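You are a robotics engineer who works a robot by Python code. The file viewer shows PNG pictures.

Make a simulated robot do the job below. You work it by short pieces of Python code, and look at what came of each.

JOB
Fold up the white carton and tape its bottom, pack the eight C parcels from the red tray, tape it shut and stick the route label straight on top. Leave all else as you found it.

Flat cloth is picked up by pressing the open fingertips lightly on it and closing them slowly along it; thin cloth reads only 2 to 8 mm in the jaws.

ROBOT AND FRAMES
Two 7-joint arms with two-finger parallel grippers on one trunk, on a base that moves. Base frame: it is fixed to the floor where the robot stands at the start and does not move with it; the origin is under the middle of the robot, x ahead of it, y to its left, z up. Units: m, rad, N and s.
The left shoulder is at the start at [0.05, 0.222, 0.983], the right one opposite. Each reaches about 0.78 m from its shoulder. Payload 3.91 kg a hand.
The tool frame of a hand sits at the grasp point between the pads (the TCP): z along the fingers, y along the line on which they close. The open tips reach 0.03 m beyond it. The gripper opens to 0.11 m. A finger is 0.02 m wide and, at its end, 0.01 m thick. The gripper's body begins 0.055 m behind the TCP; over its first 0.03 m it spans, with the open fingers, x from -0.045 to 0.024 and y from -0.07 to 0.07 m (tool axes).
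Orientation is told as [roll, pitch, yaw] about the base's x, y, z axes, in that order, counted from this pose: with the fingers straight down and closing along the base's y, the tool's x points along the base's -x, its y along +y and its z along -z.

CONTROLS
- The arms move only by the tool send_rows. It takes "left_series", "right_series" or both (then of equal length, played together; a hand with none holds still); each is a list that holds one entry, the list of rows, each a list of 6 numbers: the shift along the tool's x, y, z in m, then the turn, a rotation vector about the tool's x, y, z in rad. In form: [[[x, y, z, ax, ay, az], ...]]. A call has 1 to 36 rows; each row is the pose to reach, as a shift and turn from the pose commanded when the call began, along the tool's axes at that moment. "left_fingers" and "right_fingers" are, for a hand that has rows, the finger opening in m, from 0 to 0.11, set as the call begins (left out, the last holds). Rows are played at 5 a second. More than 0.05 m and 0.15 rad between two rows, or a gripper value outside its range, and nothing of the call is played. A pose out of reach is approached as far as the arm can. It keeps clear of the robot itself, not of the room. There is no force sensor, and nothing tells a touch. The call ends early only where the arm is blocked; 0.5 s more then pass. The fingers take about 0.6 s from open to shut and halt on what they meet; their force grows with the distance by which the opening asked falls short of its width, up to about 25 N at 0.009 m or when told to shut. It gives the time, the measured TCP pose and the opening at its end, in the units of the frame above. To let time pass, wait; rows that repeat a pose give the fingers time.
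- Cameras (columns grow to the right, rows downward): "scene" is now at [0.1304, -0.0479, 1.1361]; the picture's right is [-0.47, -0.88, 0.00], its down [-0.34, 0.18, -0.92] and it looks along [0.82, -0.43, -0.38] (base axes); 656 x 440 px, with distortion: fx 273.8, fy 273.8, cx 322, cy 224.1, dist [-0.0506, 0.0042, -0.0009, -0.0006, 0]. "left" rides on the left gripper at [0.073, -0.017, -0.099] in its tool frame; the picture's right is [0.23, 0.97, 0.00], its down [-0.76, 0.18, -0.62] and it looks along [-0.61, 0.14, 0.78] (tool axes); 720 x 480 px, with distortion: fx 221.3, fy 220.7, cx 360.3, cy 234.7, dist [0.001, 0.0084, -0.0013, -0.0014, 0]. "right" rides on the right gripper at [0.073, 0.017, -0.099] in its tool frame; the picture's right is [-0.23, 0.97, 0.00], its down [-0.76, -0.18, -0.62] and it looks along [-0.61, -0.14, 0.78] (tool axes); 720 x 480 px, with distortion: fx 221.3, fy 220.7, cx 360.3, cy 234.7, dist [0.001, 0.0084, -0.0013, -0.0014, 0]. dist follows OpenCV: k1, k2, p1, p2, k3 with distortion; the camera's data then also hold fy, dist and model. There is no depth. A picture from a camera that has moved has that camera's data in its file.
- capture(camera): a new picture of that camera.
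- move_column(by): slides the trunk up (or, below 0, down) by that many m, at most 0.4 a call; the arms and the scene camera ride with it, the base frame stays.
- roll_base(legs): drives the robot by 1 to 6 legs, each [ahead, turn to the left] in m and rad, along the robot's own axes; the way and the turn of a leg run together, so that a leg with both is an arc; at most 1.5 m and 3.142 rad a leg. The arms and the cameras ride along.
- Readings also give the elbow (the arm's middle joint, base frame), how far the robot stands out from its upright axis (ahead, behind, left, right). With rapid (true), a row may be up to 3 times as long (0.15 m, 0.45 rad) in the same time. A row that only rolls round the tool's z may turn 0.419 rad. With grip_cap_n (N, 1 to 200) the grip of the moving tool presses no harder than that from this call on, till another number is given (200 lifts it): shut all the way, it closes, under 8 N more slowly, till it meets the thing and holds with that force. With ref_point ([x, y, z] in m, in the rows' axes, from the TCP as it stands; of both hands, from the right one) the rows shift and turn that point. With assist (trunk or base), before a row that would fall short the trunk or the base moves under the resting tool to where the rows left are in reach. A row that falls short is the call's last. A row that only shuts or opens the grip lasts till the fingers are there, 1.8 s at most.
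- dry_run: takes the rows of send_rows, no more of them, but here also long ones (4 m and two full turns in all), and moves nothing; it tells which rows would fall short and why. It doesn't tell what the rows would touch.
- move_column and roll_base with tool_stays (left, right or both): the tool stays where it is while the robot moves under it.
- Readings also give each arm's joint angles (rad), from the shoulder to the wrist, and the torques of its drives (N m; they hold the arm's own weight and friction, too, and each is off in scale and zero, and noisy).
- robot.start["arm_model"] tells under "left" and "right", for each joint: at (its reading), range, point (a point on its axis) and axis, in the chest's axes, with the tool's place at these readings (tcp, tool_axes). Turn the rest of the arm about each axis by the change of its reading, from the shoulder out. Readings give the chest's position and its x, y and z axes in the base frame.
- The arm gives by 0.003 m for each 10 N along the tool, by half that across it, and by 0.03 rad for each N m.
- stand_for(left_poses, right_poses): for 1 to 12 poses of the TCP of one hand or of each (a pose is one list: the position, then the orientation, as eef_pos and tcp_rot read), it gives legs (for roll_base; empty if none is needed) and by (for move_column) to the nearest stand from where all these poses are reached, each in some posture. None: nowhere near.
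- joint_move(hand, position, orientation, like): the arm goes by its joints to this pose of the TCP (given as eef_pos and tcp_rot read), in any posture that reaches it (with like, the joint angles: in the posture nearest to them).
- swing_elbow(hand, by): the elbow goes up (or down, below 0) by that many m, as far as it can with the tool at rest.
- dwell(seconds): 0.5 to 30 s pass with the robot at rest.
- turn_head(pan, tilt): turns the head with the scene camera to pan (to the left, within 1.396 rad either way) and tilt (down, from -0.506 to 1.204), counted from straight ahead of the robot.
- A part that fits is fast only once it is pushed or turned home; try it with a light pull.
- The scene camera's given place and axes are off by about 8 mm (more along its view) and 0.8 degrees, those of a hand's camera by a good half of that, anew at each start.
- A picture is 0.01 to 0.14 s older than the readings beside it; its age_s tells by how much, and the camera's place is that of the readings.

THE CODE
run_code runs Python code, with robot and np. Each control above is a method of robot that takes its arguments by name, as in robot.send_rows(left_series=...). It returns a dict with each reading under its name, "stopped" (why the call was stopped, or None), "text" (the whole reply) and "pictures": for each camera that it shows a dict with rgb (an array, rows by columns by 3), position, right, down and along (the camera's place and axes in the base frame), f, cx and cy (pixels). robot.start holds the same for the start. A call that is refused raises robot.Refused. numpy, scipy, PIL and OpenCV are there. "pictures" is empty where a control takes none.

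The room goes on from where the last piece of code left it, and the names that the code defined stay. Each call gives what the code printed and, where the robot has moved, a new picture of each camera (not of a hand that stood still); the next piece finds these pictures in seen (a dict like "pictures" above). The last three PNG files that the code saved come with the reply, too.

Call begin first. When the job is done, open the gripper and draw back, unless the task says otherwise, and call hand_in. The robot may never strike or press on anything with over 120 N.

Request:
begin()

```text
The code runs in /workdir/runs/start0.
time_s: 0.0
left_eef_pos: [0.464, 0.0352, 1.0252]
left_tcp_rot: [0.0, 0.0, 0.002]
left_width: 0.1102
left_joint angles: [1.955, 0.182, -1.353, 1.164, -1.314, 1.972, -2.061]
left_joint torques: [12.75, 0.08, 5.02, -1.53, 0.25, -0.13, 0.09]
left_elbow: [0.3221, 0.2579, 1.0983]
right_eef_pos: [0.3558, -0.3007, 1.0405]
right_tcp_rot: [0.0, 0.0, 0.001]
right_width: 0.11
right_joint angles: [-0.218, 2.274, 0.642, 1.777, -0.822, 1.71, -2.571]
right_joint torques: [7.16, 6.12, 4.2, -2.79, 0.0, -0.02, 0.0]
right_elbow: [0.1055, -0.4393, 1.1746]
trunk travel left (down, up): [-0.225, 0.257]
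robot x, y, heading: [-0.0002, -0.0055, 0.002]
stands out: [0.511, 0.293, 0.325, 0.516]
chest position: [0.0004, 0.0003, 0.9826]
chest axes: [[1.0, 0.0, 0.0], [0.0, 1.0, 0.0], [0.0, 0.0, 1.0]]
head pan, tilt: [-0.487, 0.393]
at 0 s; pictures: scene, right, left
```

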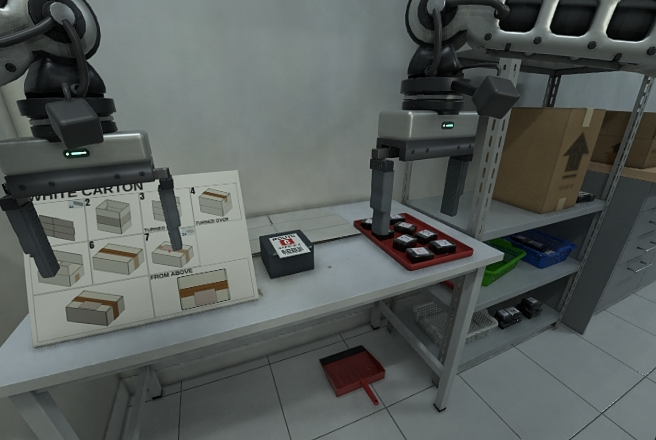

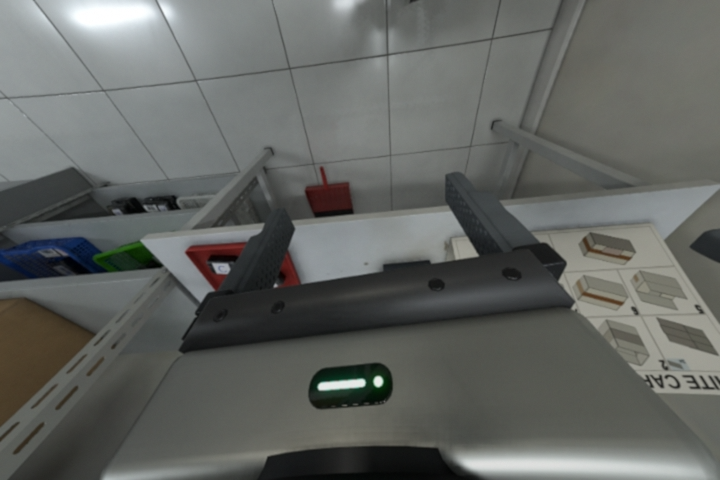

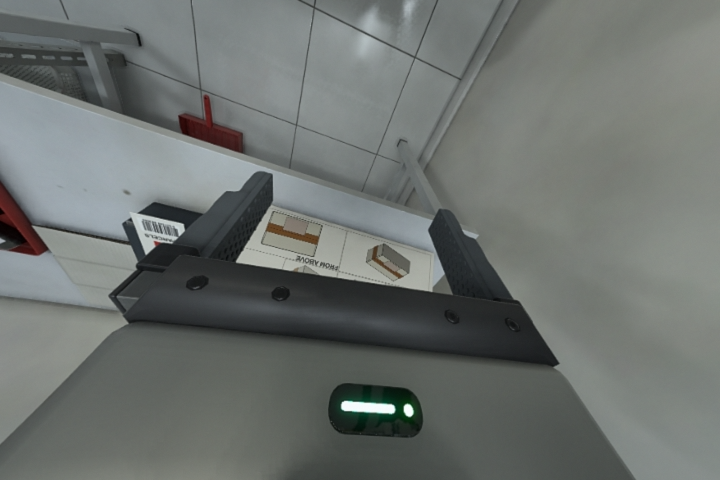

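```python
import time, os, json
print(os.getcwd(), os.listdir('.'))
s=robot.start
for k,v in s.items():
    if k not in('pictures','text'): print(k, v)
for c,p in s['pictures'].items():
    print(c,{k:v for k,v in p.items() if k!='rgb'})
from PIL import Image
im=Image.fromarray(s['pictures']['scene']['rgb']); im.resize((1968,1320),Image.LANCZOS).save('a.png')
print([m for m in dir(robot) if not m.startswith('_')])
```

```text
/workdir/runs/start0 ['now.json', '.link', '.new', '.mark', '.shown', 'printed.txt', 'pics']
stopped None
time_s 0.0
left_eef_pos [0.464, 0.0352, 1.0252]
left_tcp_rot [0.0, 0.0, 0.002]
left_width 0.1102
left_joint angles [1.955, 0.182, -1.353, 1.164, -1.314, 1.972, -2.061]
left_joint torques [12.75, 0.08, 5.02, -1.53, 0.25, -0.13, 0.09]
left_elbow [0.3221, 0.2579, 1.0983]
right_eef_pos [0.3558, -0.3007, 1.0405]
right_tcp_rot [0.0, 0.0, 0.001]
right_width 0.11
right_joint angles [-0.218, 2.274, 0.642, 1.777, -0.822, 1.71, -2.571]
right_joint torques [7.16, 6.12, 4.2, -2.79, 0.0, -0.02, 0.0]
right_elbow [0.1055, -0.4393, 1.1746]
trunk travel left (down, up) [-0.225, 0.257]
robot x, y, heading [-0.0002, -0.0055, 0.002]
stands out [0.511, 0.293, 0.325, 0.516]
chest position [0.0004, 0.0003, 0.9826]
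chest axes [[1.0, 0.0, 0.0], [0.0, 1.0, 0.0], [0.0, 0.0, 1.0]]
head pan, tilt [-0.487, 0.393]
arm_model {'left': {'at': [1.95512, 0.18117, -1.35246, 1.16483, -1.31476, 1.97187, -2.06211], 'range': [[-1.15192, 2.96706], [-0.40143, 2.56563], [-2.56563, 2.56563], [0.03491, 2.51327], [-2.86234, 2.86234], [-2.00713, 2.00713], [-3.00197, 3.00197]], 'point': [[0.05, 0.1578, 0.0], [0.05, 0.2222, 0.0], [0.1314, 0.2383, 0.0329], [0.323, 0.2567, 0.1151], [0.3792, 0.1928, 0.1558], [0.4645, 0.034, 0.2323], [0.4645, 0.034, 0.1773]], 'axis': [[0.0, -1.0, 0.0], [-0.375, 0.0, 0.927], [-0.9119, -0.1803, -0.3688], [0.4023, -0.2131, -0.8904], [-0.4353, 0.811, -0.3908], [0.881, 0.4731, 0.0004], [-0.0005, 0.0001, 1.0]], 'slides': [False, False, False, False, False, False, False], 'tcp': [0.4646, 0.034, 0.0423], 'tool_axes': [[-1.0, -0.0015, -0.0005], [-0.0015, 1.0, -0.0001], [0.0005, -0.0001, -1.0]]}, 'right': {'at': [-0.21729, 2.27399, 0.64298, 1.77605, -0.82205, 1.71042, -2.57017], 'range': [[-1.15192, 2.96706], [-0.40143, 2.56563], [-2.56563, 2.56563], [0.03491, 2.51327], [-2.86234, 2.86234], [-2.00713, 2.00713], [-3.00197, 3.00197]], 'point': [[0.05, -0.1578, 0.0], [0.05, -0.2222, 0.0], [0.0624, -0.2903, 0.0564], [0.1091, -0.4415, 0.1934], [0.1922, -0.4055, 0.2197], [0.3554, -0.3008, 0.2471], [0.3554, -0.3007, 0.1921]], 'axis': [[0.0, -1.0, 0.0], [-0.9765, 0.0, 0.2156], [0.1394, -0.7628, 0.6314], [-0.4539, 0.5175, 0.7254], [0.8332, 0.5351, 0.1396], [-0.5403, 0.8414, 0.0], [0.0003, 0.0002, -1.0]], 'slides': [False, False, False, False, False, False, False], 'tcp': [0.3554, -0.3007, 0.0571], 'tool_axes': [[-1.0, 0.0006, -0.0003], [0.0006, 1.0, 0.0002], [0.0003, 0.0002, -1.0]]}}
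scene {'position': array([ 0.1304, -0.0479,  1.1361]), 'right': array([-0.468 , -0.8837,  0.    ]), 'down': array([-0.3386,  0.1794, -0.9237]), 'along': array([ 0.8163, -0.4323, -0.3832]), 'f': 273.8, 'cx': 322.0, 'cy': 224.1, 'fy': 273.8, 'dist': array([-0.0506,  0.0042, -0.0009, -0.0006,  0.    ]), 'model': 'radial', 'age_s': 0.028}
right {'position': array([ 0.2813, -0.2824,  1.1396]), 'right': array([2.277e-01, 9.737e-01, 6.000e-04]), 'down': array([ 0.7615, -0.1785,  0.6231]), 'along': array([ 0.6068, -0.1414, -0.7822]), 'f': 221.3, 'cx': 360.3, 'cy': 234.7, 'fy': 220.7, 'dist': array([ 0.001 ,  0.0084, -0.0013, -0.0014,  0.    ]), 'model': 'radial', 'age_s': 0.029}
left {'position': array([0.3917, 0.017 , 1.1248]), 'right': array([-0.2298,  0.9733, -0.0016]), 'down': array([0.7608, 0.1806, 0.6234]), 'along': array([ 0.607,  0.142, -0.782]), 'f': 221.3, 'cx': 360.3, 'cy': 234.7, 'fy': 220.7, 'dist': array([ 0.001 ,  0.0084, -0.0013, -0.0014,  0.    ]), 'model': 'radial', 'age_s': 0.03}
['Refused', 'start']
at 0 s; pictures: a.png
```

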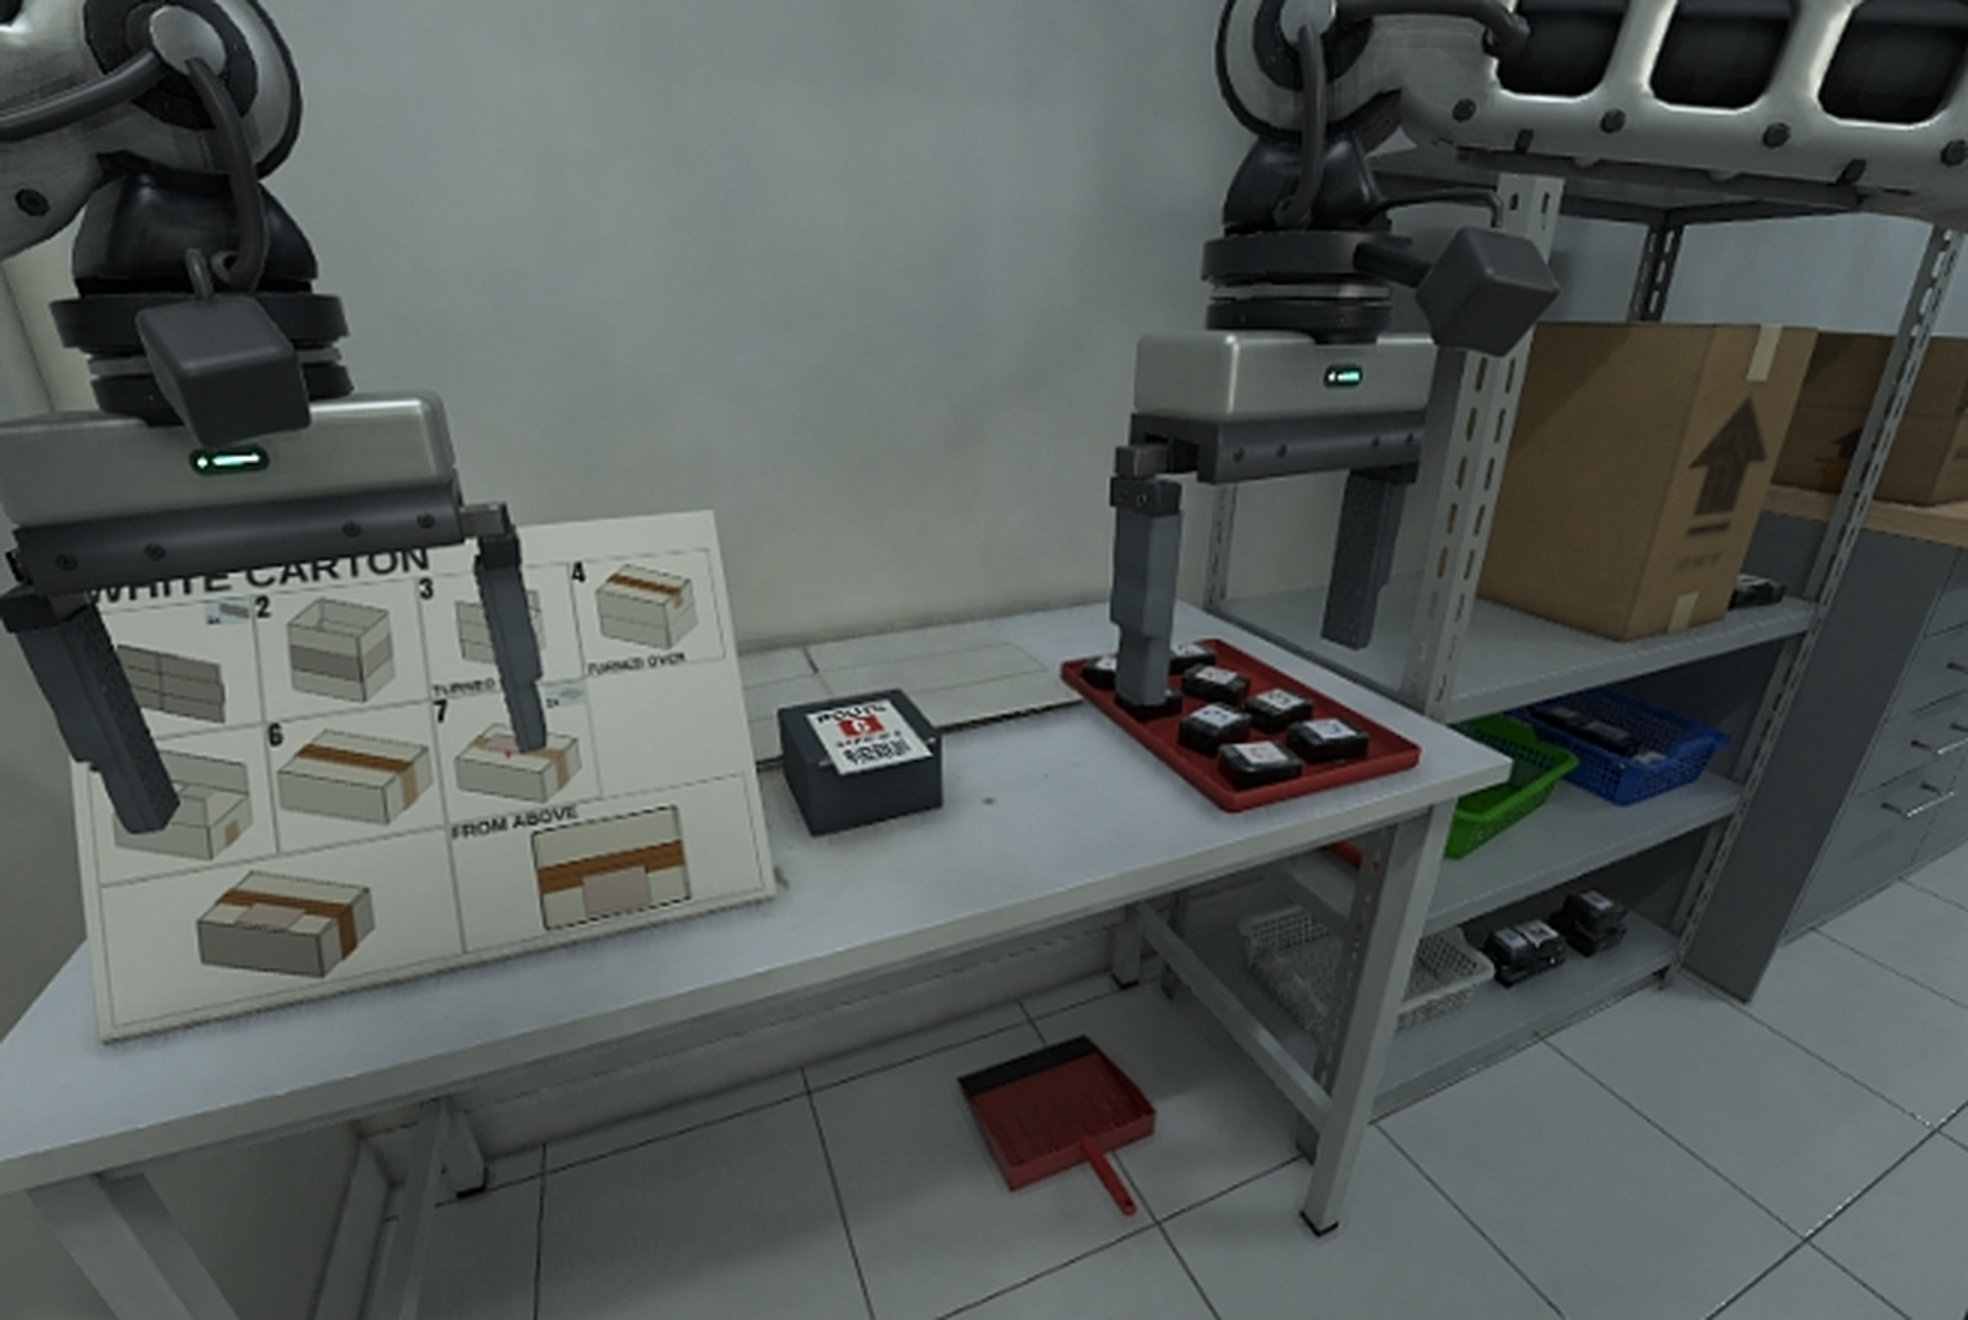

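```python
lib = r'''
import numpy as np, cv2, time
from PIL import Image, ImageDraw
from scipy.spatial.transform import Rotation as Rot, Slerp
np.set_printoptions(precision=4, suppress=True, linewidth=160)
R0=np.diag([-1.,1.,-1.])
def rpy2R(r): return Rot.from_euler('xyz',r).as_matrix()@R0
def R2rpy(R): return Rot.from_matrix(R@R0.T).as_euler('xyz')
def Rx(a): return Rot.from_rotvec([a,0,0]).as_matrix()
def Ry(a): return Rot.from_rotvec([0,a,0]).as_matrix()
def Rz(a): return Rot.from_rotvec([0,0,a]).as_matrix()
def rv(v): return Rot.from_rotvec(v).as_matrix()
def unit(v): v=np.array(v,float); return v/np.linalg.norm(v)
def mkR(z,y):
    z=unit(z); y=np.array(y,float); y=unit(y-z*(y@z)); return np.column_stack([np.cross(y,z),y,z])
def Kof(p): return np.array([[p['f'],0,p['cx']],[0,p.get('fy',p['f']),p['cy']],[0,0,1.]])
def Rof(p): return np.column_stack([p['right'],p['down'],p['along']])
def ray(p,uv):
    uv=np.array(uv,float).reshape(-1,1,2)
    n=cv2.undistortPointsIter(uv,Kof(p),np.array(p['dist'],float),None,None,(3,50,1e-10)).reshape(-1,2)
    d=np.c_[n,np.ones(len(n))]@Rof(p).T
    d/=np.linalg.norm(d,axis=1)[:,None]
    return d[0] if len(d)==1 else d
def onz(p,uv,z):
    d=np.atleast_2d(ray(p,uv)); o=np.array(p['position']); t=(z-o[2])/d[:,2]
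    r=o+d*t[:,None]
    return r[0] if len(r)==1 else r
def onplane(p,uv,p0,n):
    d=np.atleast_2d(ray(p,uv)); o=np.array(p['position']); n=np.array(n,float); t=((np.array(p0)-o)@n)/(d@n)
    r=o+d*t[:,None]
    return r[0] if len(r)==1 else r
def proj(p,X):
    X=np.atleast_2d(np.array(X,float)); c=(X-np.array(p['position']))@Rof(p)
    uv,_=cv2.projectPoints(c.reshape(-1,1,3),np.zeros(3),np.zeros(3),Kof(p),np.array(p['dist'],float))
    uv=uv.reshape(-1,2); uv[c[:,2]<=0]=np.nan
    return uv[0] if len(uv)==1 else uv
def tri(*obs):
    A=np.zeros((3,3)); b=np.zeros(3); L=[]
    for p,uv in obs:
        d=ray(p,uv); o=np.array(p['position']); M=np.eye(3)-np.outer(d,d); A+=M; b+=M@o; L.append((M,o))
    X=np.linalg.solve(A,b)
    return X,[round(float(np.linalg.norm(M@(X-o))),4) for M,o in L]
def zoom(p,box=None,s=3,fn='a.png',pts=None,grid=True,gamma=1.0,rot=False):
    rgb=p['rgb'] if isinstance(p,dict) else p
    H,W=rgb.shape[:2]
    if box is None: box=(0,0,W,H)
    x0,y0,x1,y1=[int(b) for b in box]; x0=max(x0,0);y0=max(y0,0);x1=min(x1,W);y1=min(y1,H)
    c=rgb[y0:y1,x0:x1]
    if gamma!=1: c=(255*(c/255.)**gamma).astype(np.uint8)
    im=Image.fromarray(c).resize((int((x1-x0)*s),int((y1-y0)*s)),Image.BICUBIC)
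    d=ImageDraw.Draw(im)
    if pts is not None:
        for q in np.atleast_2d(pts):
            if np.isnan(q[0]): continue
            u=(q[0]-x0+.5)*s; v=(q[1]-y0+.5)*s
            d.line([u-5,v,u+5,v],fill=(0,255,0)); d.line([u,v-5,u,v+5],fill=(0,255,0))
    if grid:
        st=10 if s>=6 else (20 if s>=3 else 50)
        for x in range((x0//st+1)*st,x1,st):
            u=(x-x0+.5)*s; d.line([u,0,u,8],fill=(255,255,0)); d.text((u+2,8),str(x),fill=(255,255,0))
        for y in range((y0//st+1)*st,y1,st):
            v=(y-y0+.5)*s; d.line([0,v,8,v],fill=(255,255,0)); d.text((10,v-4),str(y),fill=(255,255,0))
    if rot: im=im.rotate(180)
    if fn: im.save(fn)
    return im
def ortho(p,z,xr,yr,res=0.0005,fn='a.png',gamma=1.0,step=0.02,pts=None):
    # top view: up = +x, left = +y
    xs=np.arange(xr[1],xr[0],-res); ys=np.arange(yr[1],yr[0],-res)
    Y,X=np.meshgrid(ys,xs); P=np.stack([X,Y,np.full_like(X,z)],-1).reshape(-1,3)
    c=(P-np.array(p['position']))@Rof(p); k1,k2,p1,p2,k3=p['dist']
    zz=np.maximum(c[:,2],1e-3); a=c[:,0]/zz; b=c[:,1]/zz; r2=a*a+b*b; f=1+k1*r2+k2*r2*r2
    u=(a*f+2*p1*a*b+p2*(r2+2*a*a))*p['f']+p['cx']; v=(b*f+p1*(r2+2*b*b)+2*p2*a*b)*p.get('fy',p['f'])+p['cy']
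    u[(c[:,2]<=1e-3)|(r2>6)]=-10
    img=cv2.remap(p['rgb'],u.reshape(X.shape).astype(np.float32),v.reshape(X.shape).astype(np.float32),cv2.INTER_CUBIC)
    if gamma!=1: img=(255*(img/255.)**gamma).astype(np.uint8)
    raw=img.copy()
    im=Image.fromarray(img); d=ImageDraw.Draw(im)
    for x in np.arange(np.ceil(xr[0]/step)*step,xr[1],step):
        r=(xr[1]-x)/res; d.line([0,r,8,r],fill=(255,255,0)); d.text((10,r-4),'%.2f'%x,fill=(255,255,0))
        for y in np.arange(np.ceil(yr[0]/step)*step,yr[1],step):
            q=(yr[1]-y)/res; d.ellipse([q-1,r-1,q+1,r+1],fill=(0,255,255))
    for y in np.arange(np.ceil(yr[0]/step)*step,yr[1],step):
        q=(yr[1]-y)/res; d.line([q,0,q,8],fill=(255,255,0)); d.text((q-12,10),'%.2f'%y,fill=(255,255,0))
    if pts is not None:
        for w in np.atleast_2d(pts):
            q=(yr[1]-w[1])/res; r=(xr[1]-w[0])/res
            d.line([q-6,r,q+6,r],fill=(0,255,0)); d.line([q,r-6,q,r+6],fill=(0,255,0))
    if fn: im.save(fn)
    return raw
'''
open('lib.py','w').write(lib); exec(lib)
looks={}
ims=[]
for pan,tilt in [(0.9,0.4),(0.0,0.5),(-1.3,0.4)]:
    r=robot.turn_head(pan=pan,tilt=tilt)
    print(r.keys(), r['pictures'].keys())
    p=r['pictures'].get('scene') or robot.capture(camera='scene')['pictures']['scene']
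    looks[pan]=p
    zoom(p,s=2,fn='l%d.png'%len(looks))
print(r['text'])
```

```text
dict_keys(['stopped', 'text', 'time_s', 'left_eef_pos', 'left_tcp_rot', 'left_width', 'left_joint angles', 'left_joint torques', 'left_elbow', 'right_eef_pos', 'right_tcp_rot', 'right_width', 'right_joint angles', 'right_joint torques', 'right_elbow', 'trunk travel left (down, up)', 'robot x, y, heading', 'stands out', 'chest position', 'chest axes', 'head pan, tilt', 'pictures']) dict_keys([])
dict_keys(['stopped', 'text', 'time_s', 'left_eef_pos', 'left_tcp_rot', 'left_width', 'left_joint angles', 'left_joint torques', 'left_elbow', 'right_eef_pos', 'right_tcp_rot', 'right_width', 'right_joint angles', 'right_joint torques', 'right_elbow', 'trunk travel left (down, up)', 'robot x, y, heading', 'stands out', 'chest position', 'chest axes', 'head pan, tilt', 'pictures']) dict_keys([])
dict_keys(['stopped', 'text', 'time_s', 'left_eef_pos', 'left_tcp_rot', 'left_width', 'left_joint angles', 'left_joint torques', 'left_elbow', 'right_eef_pos', 'right_tcp_rot', 'right_width', 'right_joint angles', 'right_joint torques', 'right_elbow', 'trunk travel left (down, up)', 'robot x, y, heading', 'stands out', 'chest position', 'chest axes', 'head pan, tilt', 'pictures']) dict_keys([])
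time_s: 5.4
left_eef_pos: [0.464, 0.0352, 1.0252]
left_tcp_rot: [0.0, 0.0, 0.002]
left_width: 0.1102
left_joint angles: [1.955, 0.182, -1.353, 1.164, -1.314, 1.972, -2.061]
left_joint torques: [13.0, -0.05, 4.97, -1.31, 0.24, -0.14, 0.09]
left_elbow: [0.3221, 0.2579, 1.0983]
right_eef_pos: [0.3558, -0.3007, 1.0405]
right_tcp_rot: [0.0, 0.0, 0.001]
right_width: 0.11
right_joint angles: [-0.218, 2.274, 0.642, 1.777, -0.822, 1.71, -2.571]
right_joint torques: [7.09, 5.91, 3.95, -2.97, -0.02, 0.0, -0.03]
right_elbow: [0.1113, -0.4411, 1.177]
trunk travel left (down, up): [-0.225, 0.257]
robot x, y, heading: [-0.0002, -0.0055, 0.002]
stands out: [0.511, 0.293, 0.325, 0.516]
chest position: [0.0004, 0.0003, 0.9826]
chest axes: [[1.0, 0.0, 0.0], [0.0, 1.0, 0.0], [0.0, 0.0, 1.0]]
head pan, tilt: [-1.299, 0.4]
at 5 s; pictures: scene, l1.png, l2.png, l3.png
```

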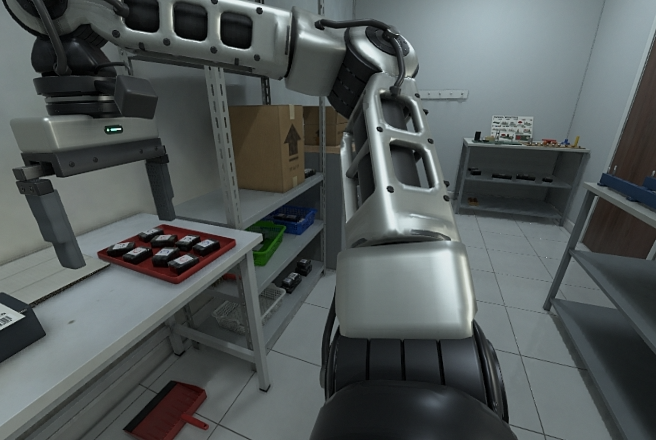

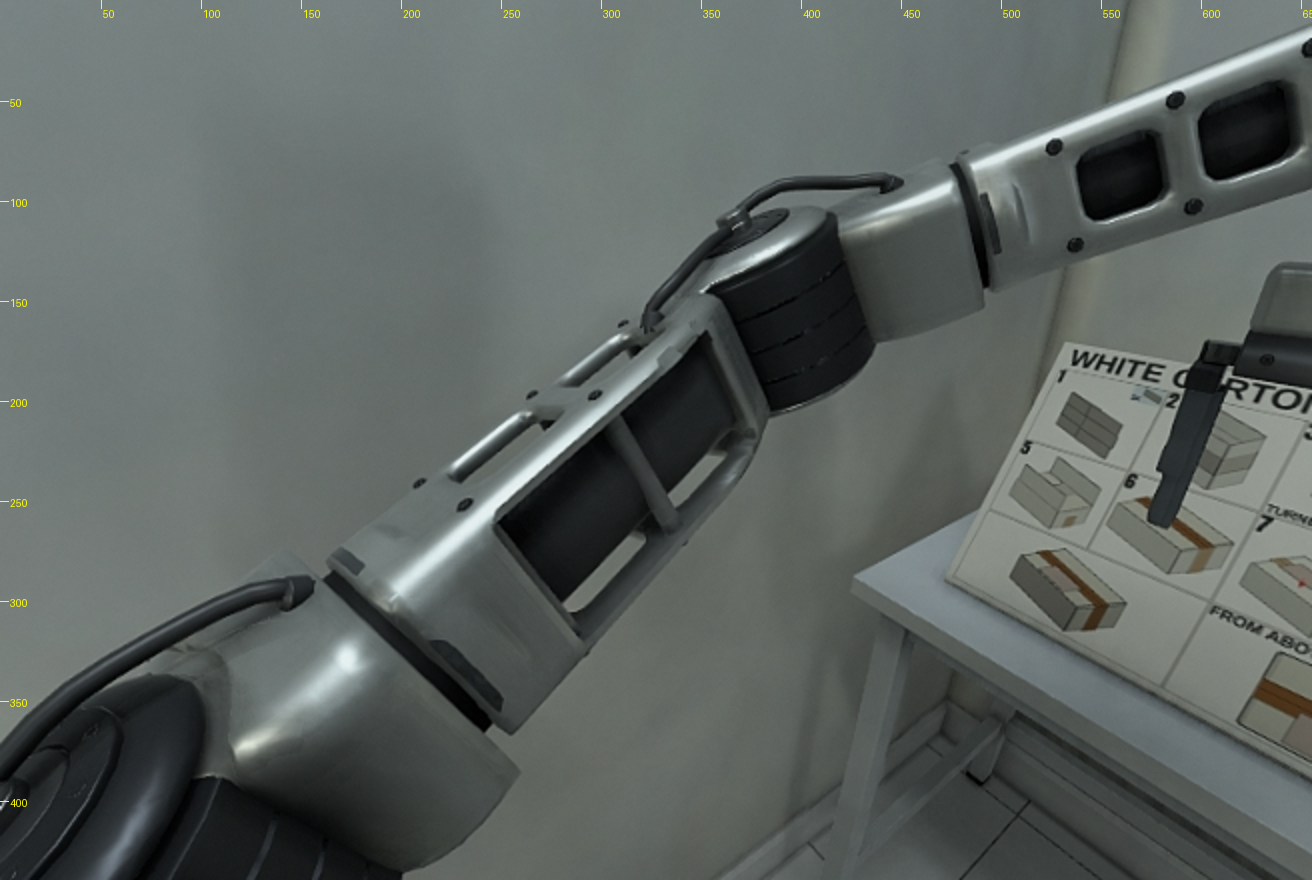

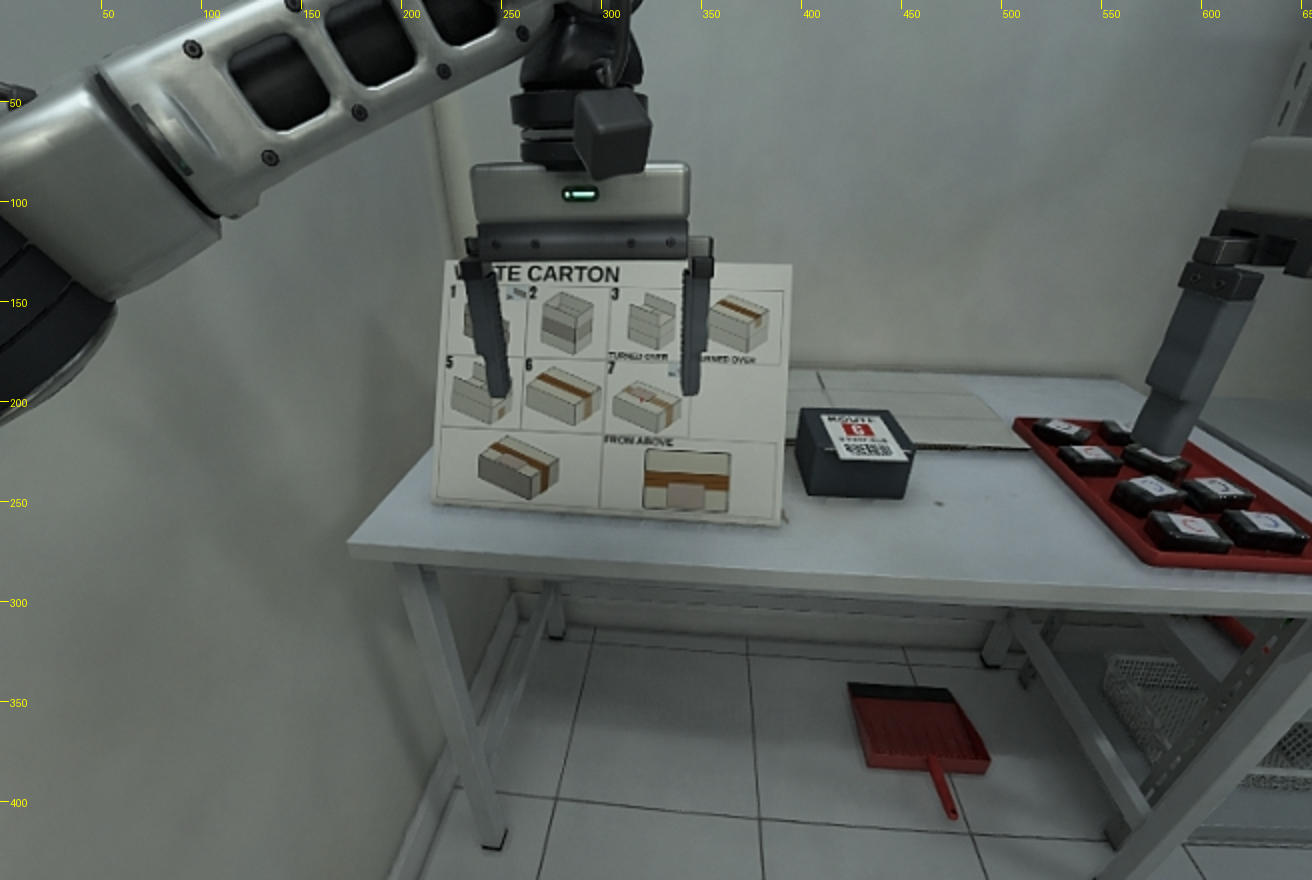

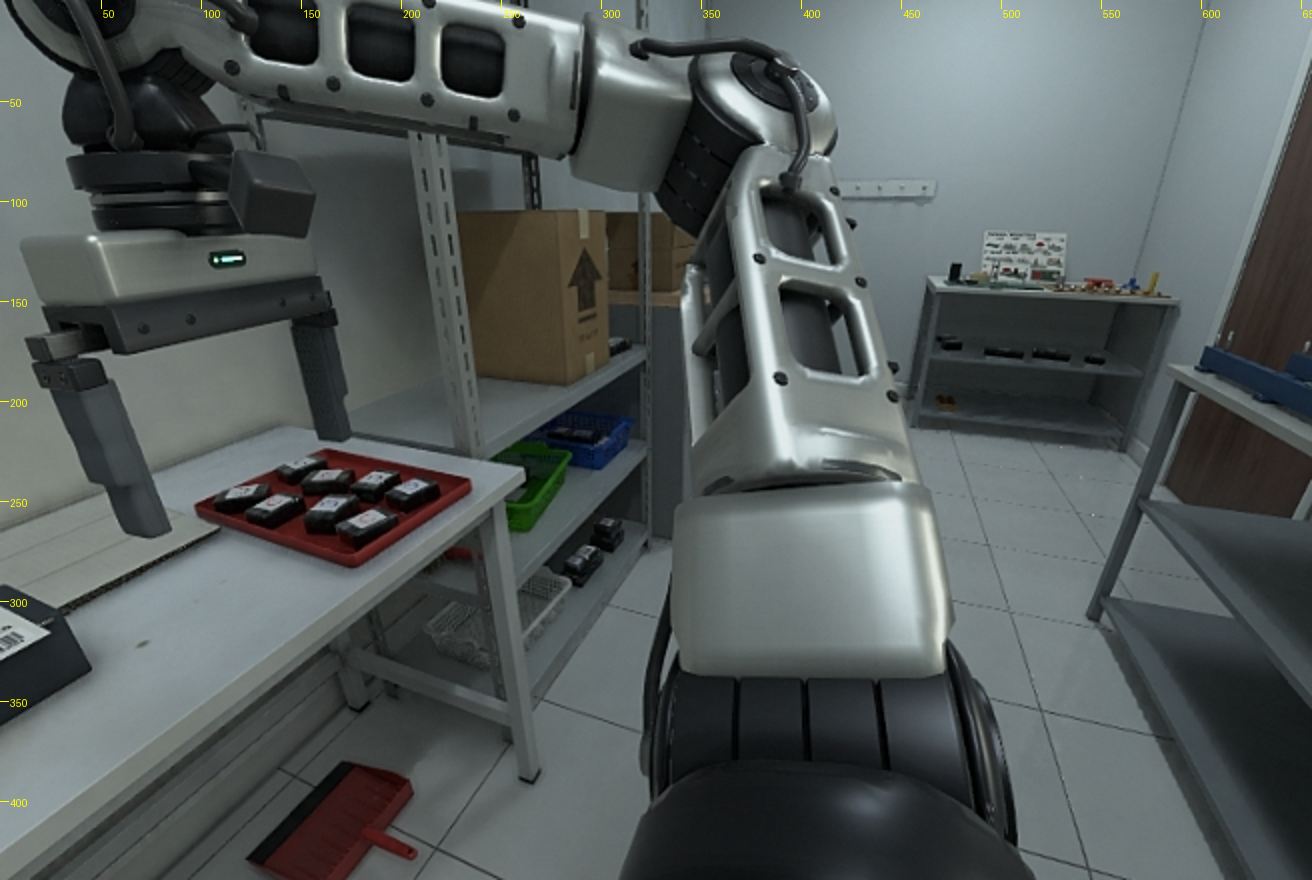

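```python
lib2 = r'''
S={}
CMD={}
def upd(r):
    S.update({k:v for k,v in r.items() if k!='pictures'})
    if r.get('stopped'): print('STOPPED:',r['stopped'])
    return r
def cap(c):
    r=robot.capture(camera=c); upd(r); return r['pictures'][c]
def pose(h): return np.array(S[h+'_eef_pos']), rpy2R(S[h+'_tcp_rot'])
def head(pan,tilt): upd(robot.turn_head(pan=pan,tilt=tilt))
def show():
    for h in('left','right'):
        print(h,np.array(S[h+'_eef_pos']),np.array(S[h+'_tcp_rot']),'w',S[h+'_width'],'q',S[h+'_joint angles'],'elb',S[h+'_elbow'])
    print('base',S['robot x, y, heading'],'chest',S['chest position'],'travel',S['trunk travel left (down, up)'],'t',S['time_s'])
'''
open('lib2.py','w').write(lib2); exec(lib2)
upd(robot.move_column(by=0.24))
head(-0.3,0.6)
p1=cap('scene'); zoom(p1,s=2.5,fn='a.png'); show()
```

```text
left [0.465  0.0346 1.2652] [0.    0.    0.002] w 0.1102 q [1.958, 0.178, -1.351, 1.157, -1.314, 1.976, -2.065] elb [0.3235, 0.255, 1.3361]
right [ 0.356  -0.3011  1.2807] [0.    0.    0.001] w 0.11 q [-0.216, 2.278, 0.646, 1.768, -0.819, 1.716, -2.573] elb [0.1104, -0.4402, 1.4162]
base [-0.0002, -0.0055, 0.002] chest [0.0009, -0.0008, 1.2198] travel [-0.465, 0.017] t 10.6
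at 11 s; pictures: scene, right, left, a.png
```

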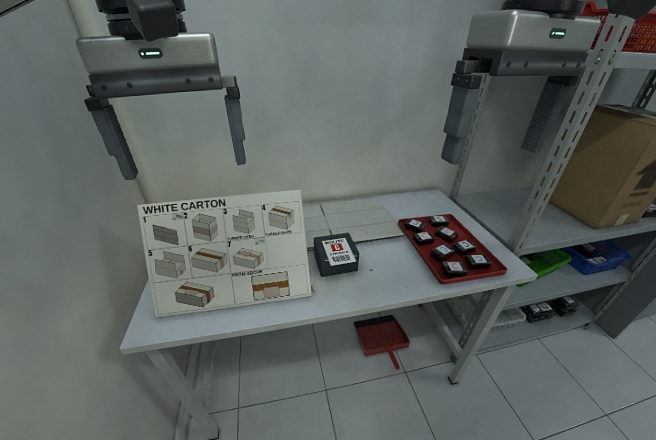

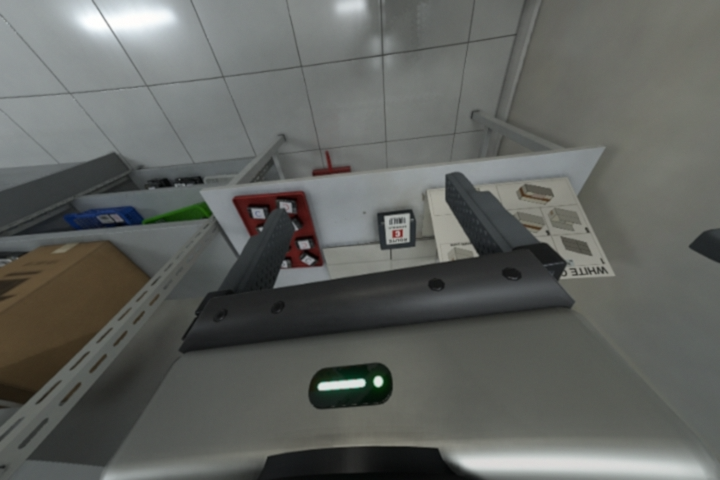

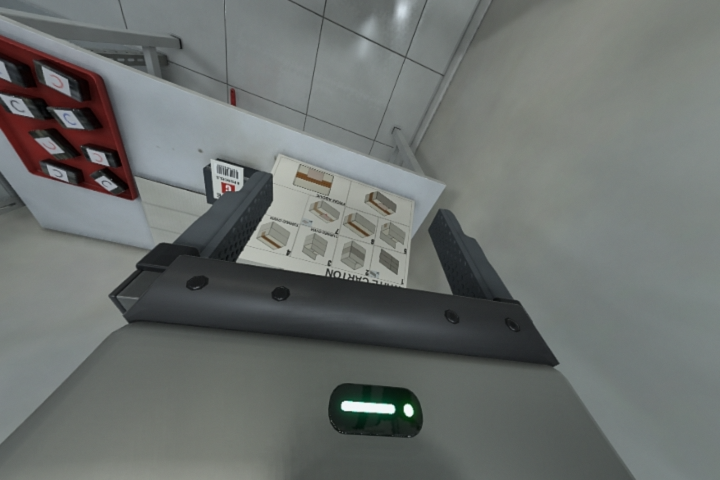

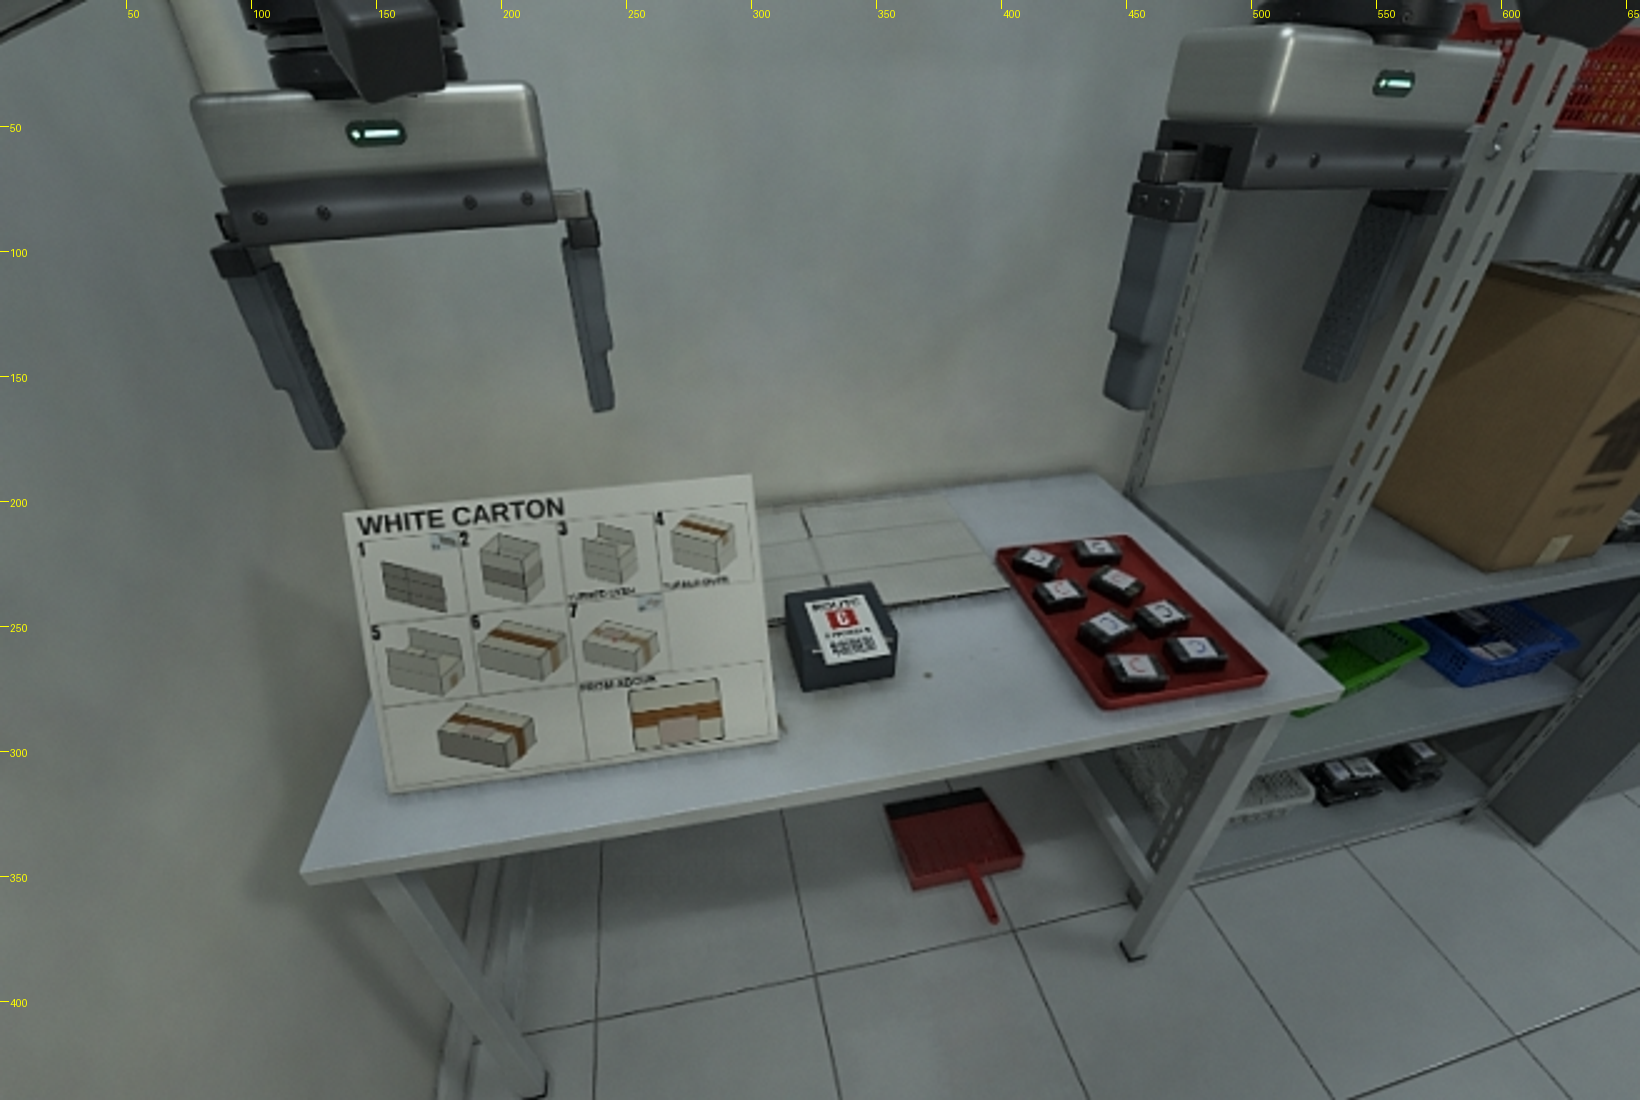

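```python
p0=robot.start['pictures']['scene']
print('FL',tri((looks[0.0],(174.5,270.5)),(p1,(120.5,348.5))))
print('FR',tri((p0,(503,252.5)),(p1,(536,276))))
print('BR',tri((p0,(394,200)),(p1,(439,189.5))))
print('card TR',tri((p0,(237.5,170)),(p1,(300,189.5))))
print('card BR',tri((p0,(258,297)),(p1,(310.5,295.5))))
print('card BL',tri((p0,(33,346)),(p1,(155.5,317))))
print('card TL',tri((looks[0.0],(222,130)),(p1,(137,204.5))))
print('tray FL',tri((p0,(409,267)),(p1,(440,282))))
print('lab box FL top',tri((p0,(269,259)),(p1,(321,260))))
print('carton FR',tri((p0,(360,234)),(p1,(403.5,235))))
```

```text
FL (array([0.6111, 0.3255, 0.7518]), [0.0007, 0.0007])
FR (array([ 0.487 , -0.8244,  0.7661]), [0.0012, 0.0012])
BR (array([ 1.108 , -0.9543,  0.7317]), [0.0114, 0.0114])
card TR (array([ 0.7923, -0.1718,  1.0076]), [0.0006, 0.0006])
card BR (array([ 0.6403, -0.1542,  0.7512]), [0.0012, 0.0012])
card BL (array([0.6957, 0.2636, 0.7418]), [0.0002, 0.0002])
card TL (array([0.8338, 0.2452, 1.01  ]), [0.0009, 0.0009])
tray FL (array([ 0.5589, -0.5246,  0.7676]), [0.0023, 0.0023])
lab box FL top (array([ 0.7429, -0.2161,  0.7807]), [0.0004, 0.0004])
carton FR (array([ 0.8165, -0.5578,  0.7491]), [0.0004, 0.0004])
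at 11 s; pictures: none, as the robot has not moved
```

```python
lib3 = r'''
def sync(*hs):
    for h in (hs or ('left','right')): CMD[h]=pose(h)
def interp(a,b,step=0.04,astep=0.12,n=None):
    (p0,Ra),(p1,Rb)=a,b
    w=Rot.from_matrix(Ra.T@Rb).as_rotvec()
    if n is None: n=max(1,int(np.ceil(max(np.linalg.norm(np.array(p1)-p0)/step,np.linalg.norm(w)/astep)-1e-9)))
    return [(p0+(np.array(p1)-p0)*k/n, Ra@rv(w*k/n)) for k in range(1,n+1)]
def nsteps(a,b,step,astep):
    w=Rot.from_matrix(a[1].T@b[1]).magnitude()
    return max(1,int(np.ceil(max(np.linalg.norm(np.array(b[0])-a[0])/step,w/astep)-1e-9)))
def torows(h,ps):
    p0,Ra=CMD[h]
    return [[float(v) for v in np.r_[Ra.T@(np.array(p)-p0),Rot.from_matrix(Ra.T@R).as_rotvec()]] for p,R in ps]
def err(h):
    p,R=pose(h); return p-CMD[h][0], Rot.from_matrix(R@CMD[h][1].T).as_rotvec()
LAST={}
def play(L=None,Rr=None,lf=None,rf=None,quiet=False,**kw):
    seq={'left':L,'right':Rr}; fin={'left':lf,'right':rf}
    hs=[h for h in seq if seq[h] is not None]
    n=max(len(seq[h]) for h in hs)
    for h in hs: seq[h]=list(seq[h])+[seq[h][-1]]*(n-len(seq[h]))
    ok=True
    for i in range(0,n,36):
        a=dict(kw)
        for h in hs:
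            a[h+'_series']=[torows(h,seq[h][i:i+36])]
            if fin[h] is not None and i==0: a[h+'_fingers']=float(fin[h])
        r=robot.send_rows(**a); upd(r); LAST['r']=r
        if r.get('stopped'):
            sync(*hs); ok=False; break
        for h in hs:
            q=seq[h][min(i+35,n-1)]; CMD[h]=(np.array(q[0],float),q[1])
    if not quiet:
        for h in hs:
            e,w=err(h); print(h,'at',pose(h)[0],'rpy',np.array(S[h+'_tcp_rot']),'err mm',np.round(e*1000,1),'rot',np.round(w,3),'w',S[h+'_width'])
    return ok
def way(h,wps,step=0.04,astep=0.12):
    cur=CMD[h]; out=[]
    for p,R in wps:
        nx=(np.array(cur[0] if p is None else p,float),cur[1] if R is None else R)
        out+=interp(cur,nx,step,astep); cur=nx
    return out
def run(h,ps,f=None,**kw):
    return play(L=ps,lf=f,**kw) if h=='left' else play(Rr=ps,rf=f,**kw)
def go(h,p=None,R=None,f=None,step=0.04,astep=0.12,hold=0,**kw):
    ps=way(h,[(p,R)],step,astep); ps+=[ps[-1]]*hold
    return run(h,ps,f,**kw)
def rel(h,d,**kw): return go(h,CMD[h][0]+np.array(d,float),None,**kw)
def go2(pl,Rl,pr,Rr_,lf=None,rf=None,step=0.04,astep=0.12,**kw):
    a=(np.array(CMD['left'][0] if pl is None else pl,float),CMD['left'][1] if Rl is None else Rl)
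    b=(np.array(CMD['right'][0] if pr is None else pr,float),CMD['right'][1] if Rr_ is None else Rr_)
    n=max(nsteps(CMD['left'],a,step,astep),nsteps(CMD['right'],b,step,astep))
    return play(interp(CMD['left'],a,n=n),interp(CMD['right'],b,n=n),lf,rf,**kw)
def grip(h,f,n=1,**kw): return run(h,[CMD[h]]*n,f,**kw)
def dry(h,wps):
    ps=way(h,wps,0.3,0.6)
    r=robot.dry_run(**{h+'_series':[torows(h,ps)]}); return r['text']
def jm(h,p,R,like=None):
    a=dict(hand=h,position=[float(v) for v in p],orientation=[float(v) for v in R2rpy(R)])
    if like is not None: a['like']=[float(v) for v in like]
    r=upd(robot.joint_move(**a)); sync(h); print(h,'at',pose(h)[0],np.array(S[h+'_tcp_rot']),'q',S[h+'_joint angles']); return r
def col(by,**kw):
    r=upd(robot.move_column(by=float(by),**kw)); sync(); return r
def roll(legs,**kw):
    r=upd(robot.roll_base(legs=[[float(a),float(b)] for a,b in legs],**kw)); sync(); print('base',S['robot x, y, heading']); return r
'''
open('lib3.py','w').write(lib3); exec(lib3)
sync()
print(dry('left',[([0.62,0.1,1.25],rpy2R([0,-0.3,0]))]))
```

```text
every row is in reach
at 11 s; pictures: scene
```

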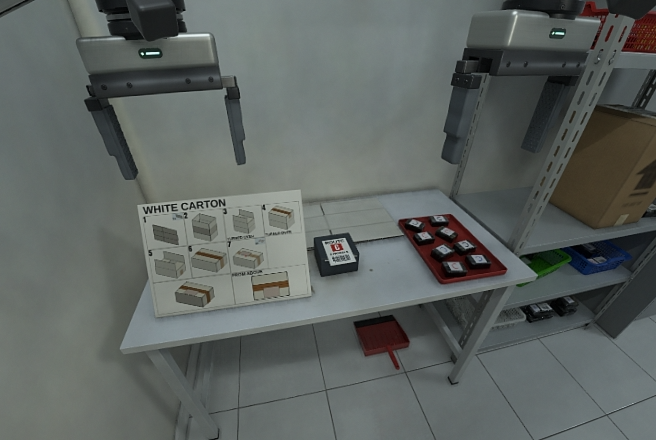

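```python
roll([[0.2,-0.1]])
show()
print(dry('left',[([0.90,0.05,1.22],rpy2R([0,-0.3,-0.1]))]))
print(dry('left',[([0.85,0.05,1.22],rpy2R([0,-0.1,-0.1]))]))
```

```text
base [0.2022, -0.0112, -0.102]
left [ 0.6651 -0.0244  1.2658] [ 0.001 -0.002 -0.1  ] w 0.1102 q [1.96, 0.178, -1.351, 1.157, -1.314, 1.976, -2.065] elb [0.5481, 0.2153, 1.3368]
right [ 0.5237 -0.3445  1.2802] [ 0.    -0.001 -0.101] w 0.11 q [-0.216, 2.278, 0.646, 1.768, -0.819, 1.717, -2.573] elb [0.2634, -0.4592, 1.4156]
base [0.2022, -0.0112, -0.102] chest [0.1997, -0.0102, 1.2207] travel [-0.463, 0.02] t 12.7
left hand would fall short: row 1 (row 1: the arm is stretched; short by 0.061 m and 0.07 rad; no clear posture reaches the last pose from here; it does with the base 0.1 m ahead and 0.0 to the left; it does with the tool turned by [-0.052, -0.524, 0.0] rad about the base axes; with assist the robot looks for a place from which the rows are in reach)
left hand would fall short: row 1 (row 1: the arm is stretched; short by 0.04 m and 0.017 rad; no clear posture reaches the last pose from here; it does with the base 0.1 m ahead and 0.0 to the left; it does with the tool turned by [-0.052, -0.524, 0.0] rad about the base axes; with assist the robot looks for a place from which the rows are in reach)
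at 13 s; pictures: scene, right, left
```

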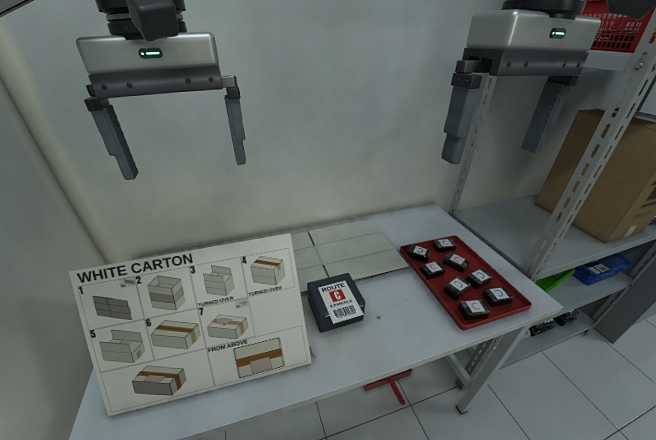

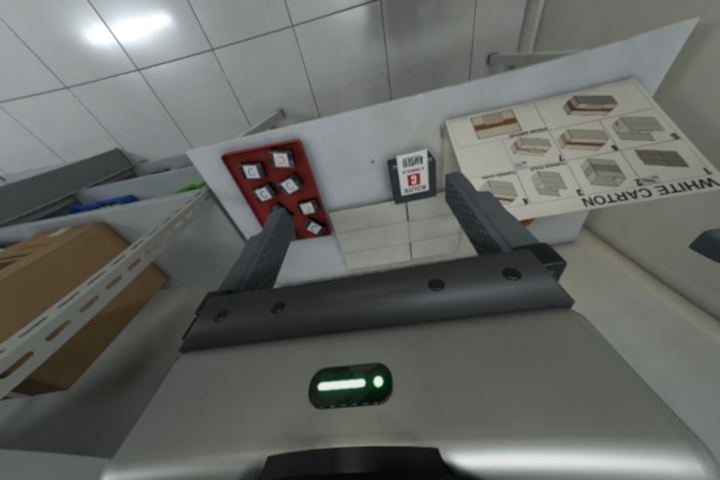

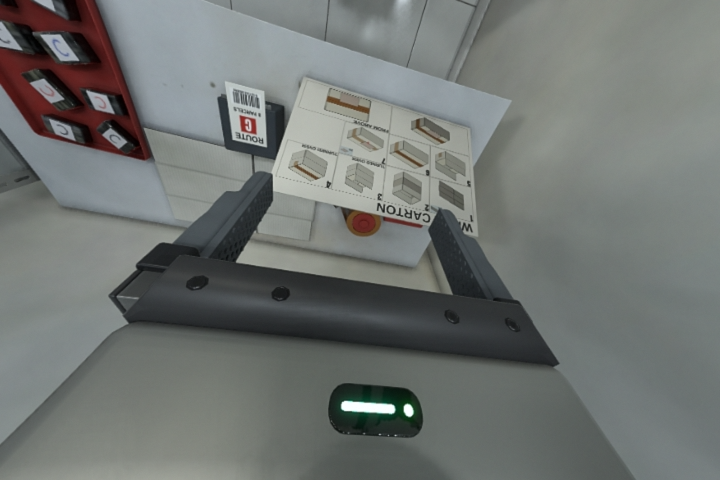

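```python
roll([[0.08,0]])
print(dry('left',[([0.92,0.02,1.15],rpy2R([0,-0.25,-0.1]))]))
go('left',[0.90,0.02,1.17],rpy2R([0,-0.25,-0.1]))
pa=cap('left'); zoom(pa,(100,0,620,300),3,'a.png',gamma=0.8)
show()
```

```text
base [0.2771, -0.017, -0.103]
every row is in reach
left at [0.9003 0.0201 1.1695] rpy [-0.001 -0.247 -0.098] err mm [ 0.3  0.1 -0.5] rot [-0.001  0.003  0.002] w 0.1102
left [0.9003 0.0201 1.1695] [-0.001 -0.247 -0.098] w 0.1102 q [1.831, 0.209, -1.595, 0.878, -1.546, 1.564, -2.471] elb [0.6413, 0.2138, 1.2996]
right [ 0.6028 -0.3535  1.2802] [ 0.     0.    -0.103] w 0.11 q [-0.216, 2.276, 0.646, 1.77, -0.82, 1.716, -2.573] elb [0.3454, -0.4703, 1.4136]
base [0.2774, -0.017, -0.103] chest [0.2805, -0.019, 1.2219] travel [-0.463, 0.02] t 15.7
at 16 s; pictures: scene, right, left, a.png
```

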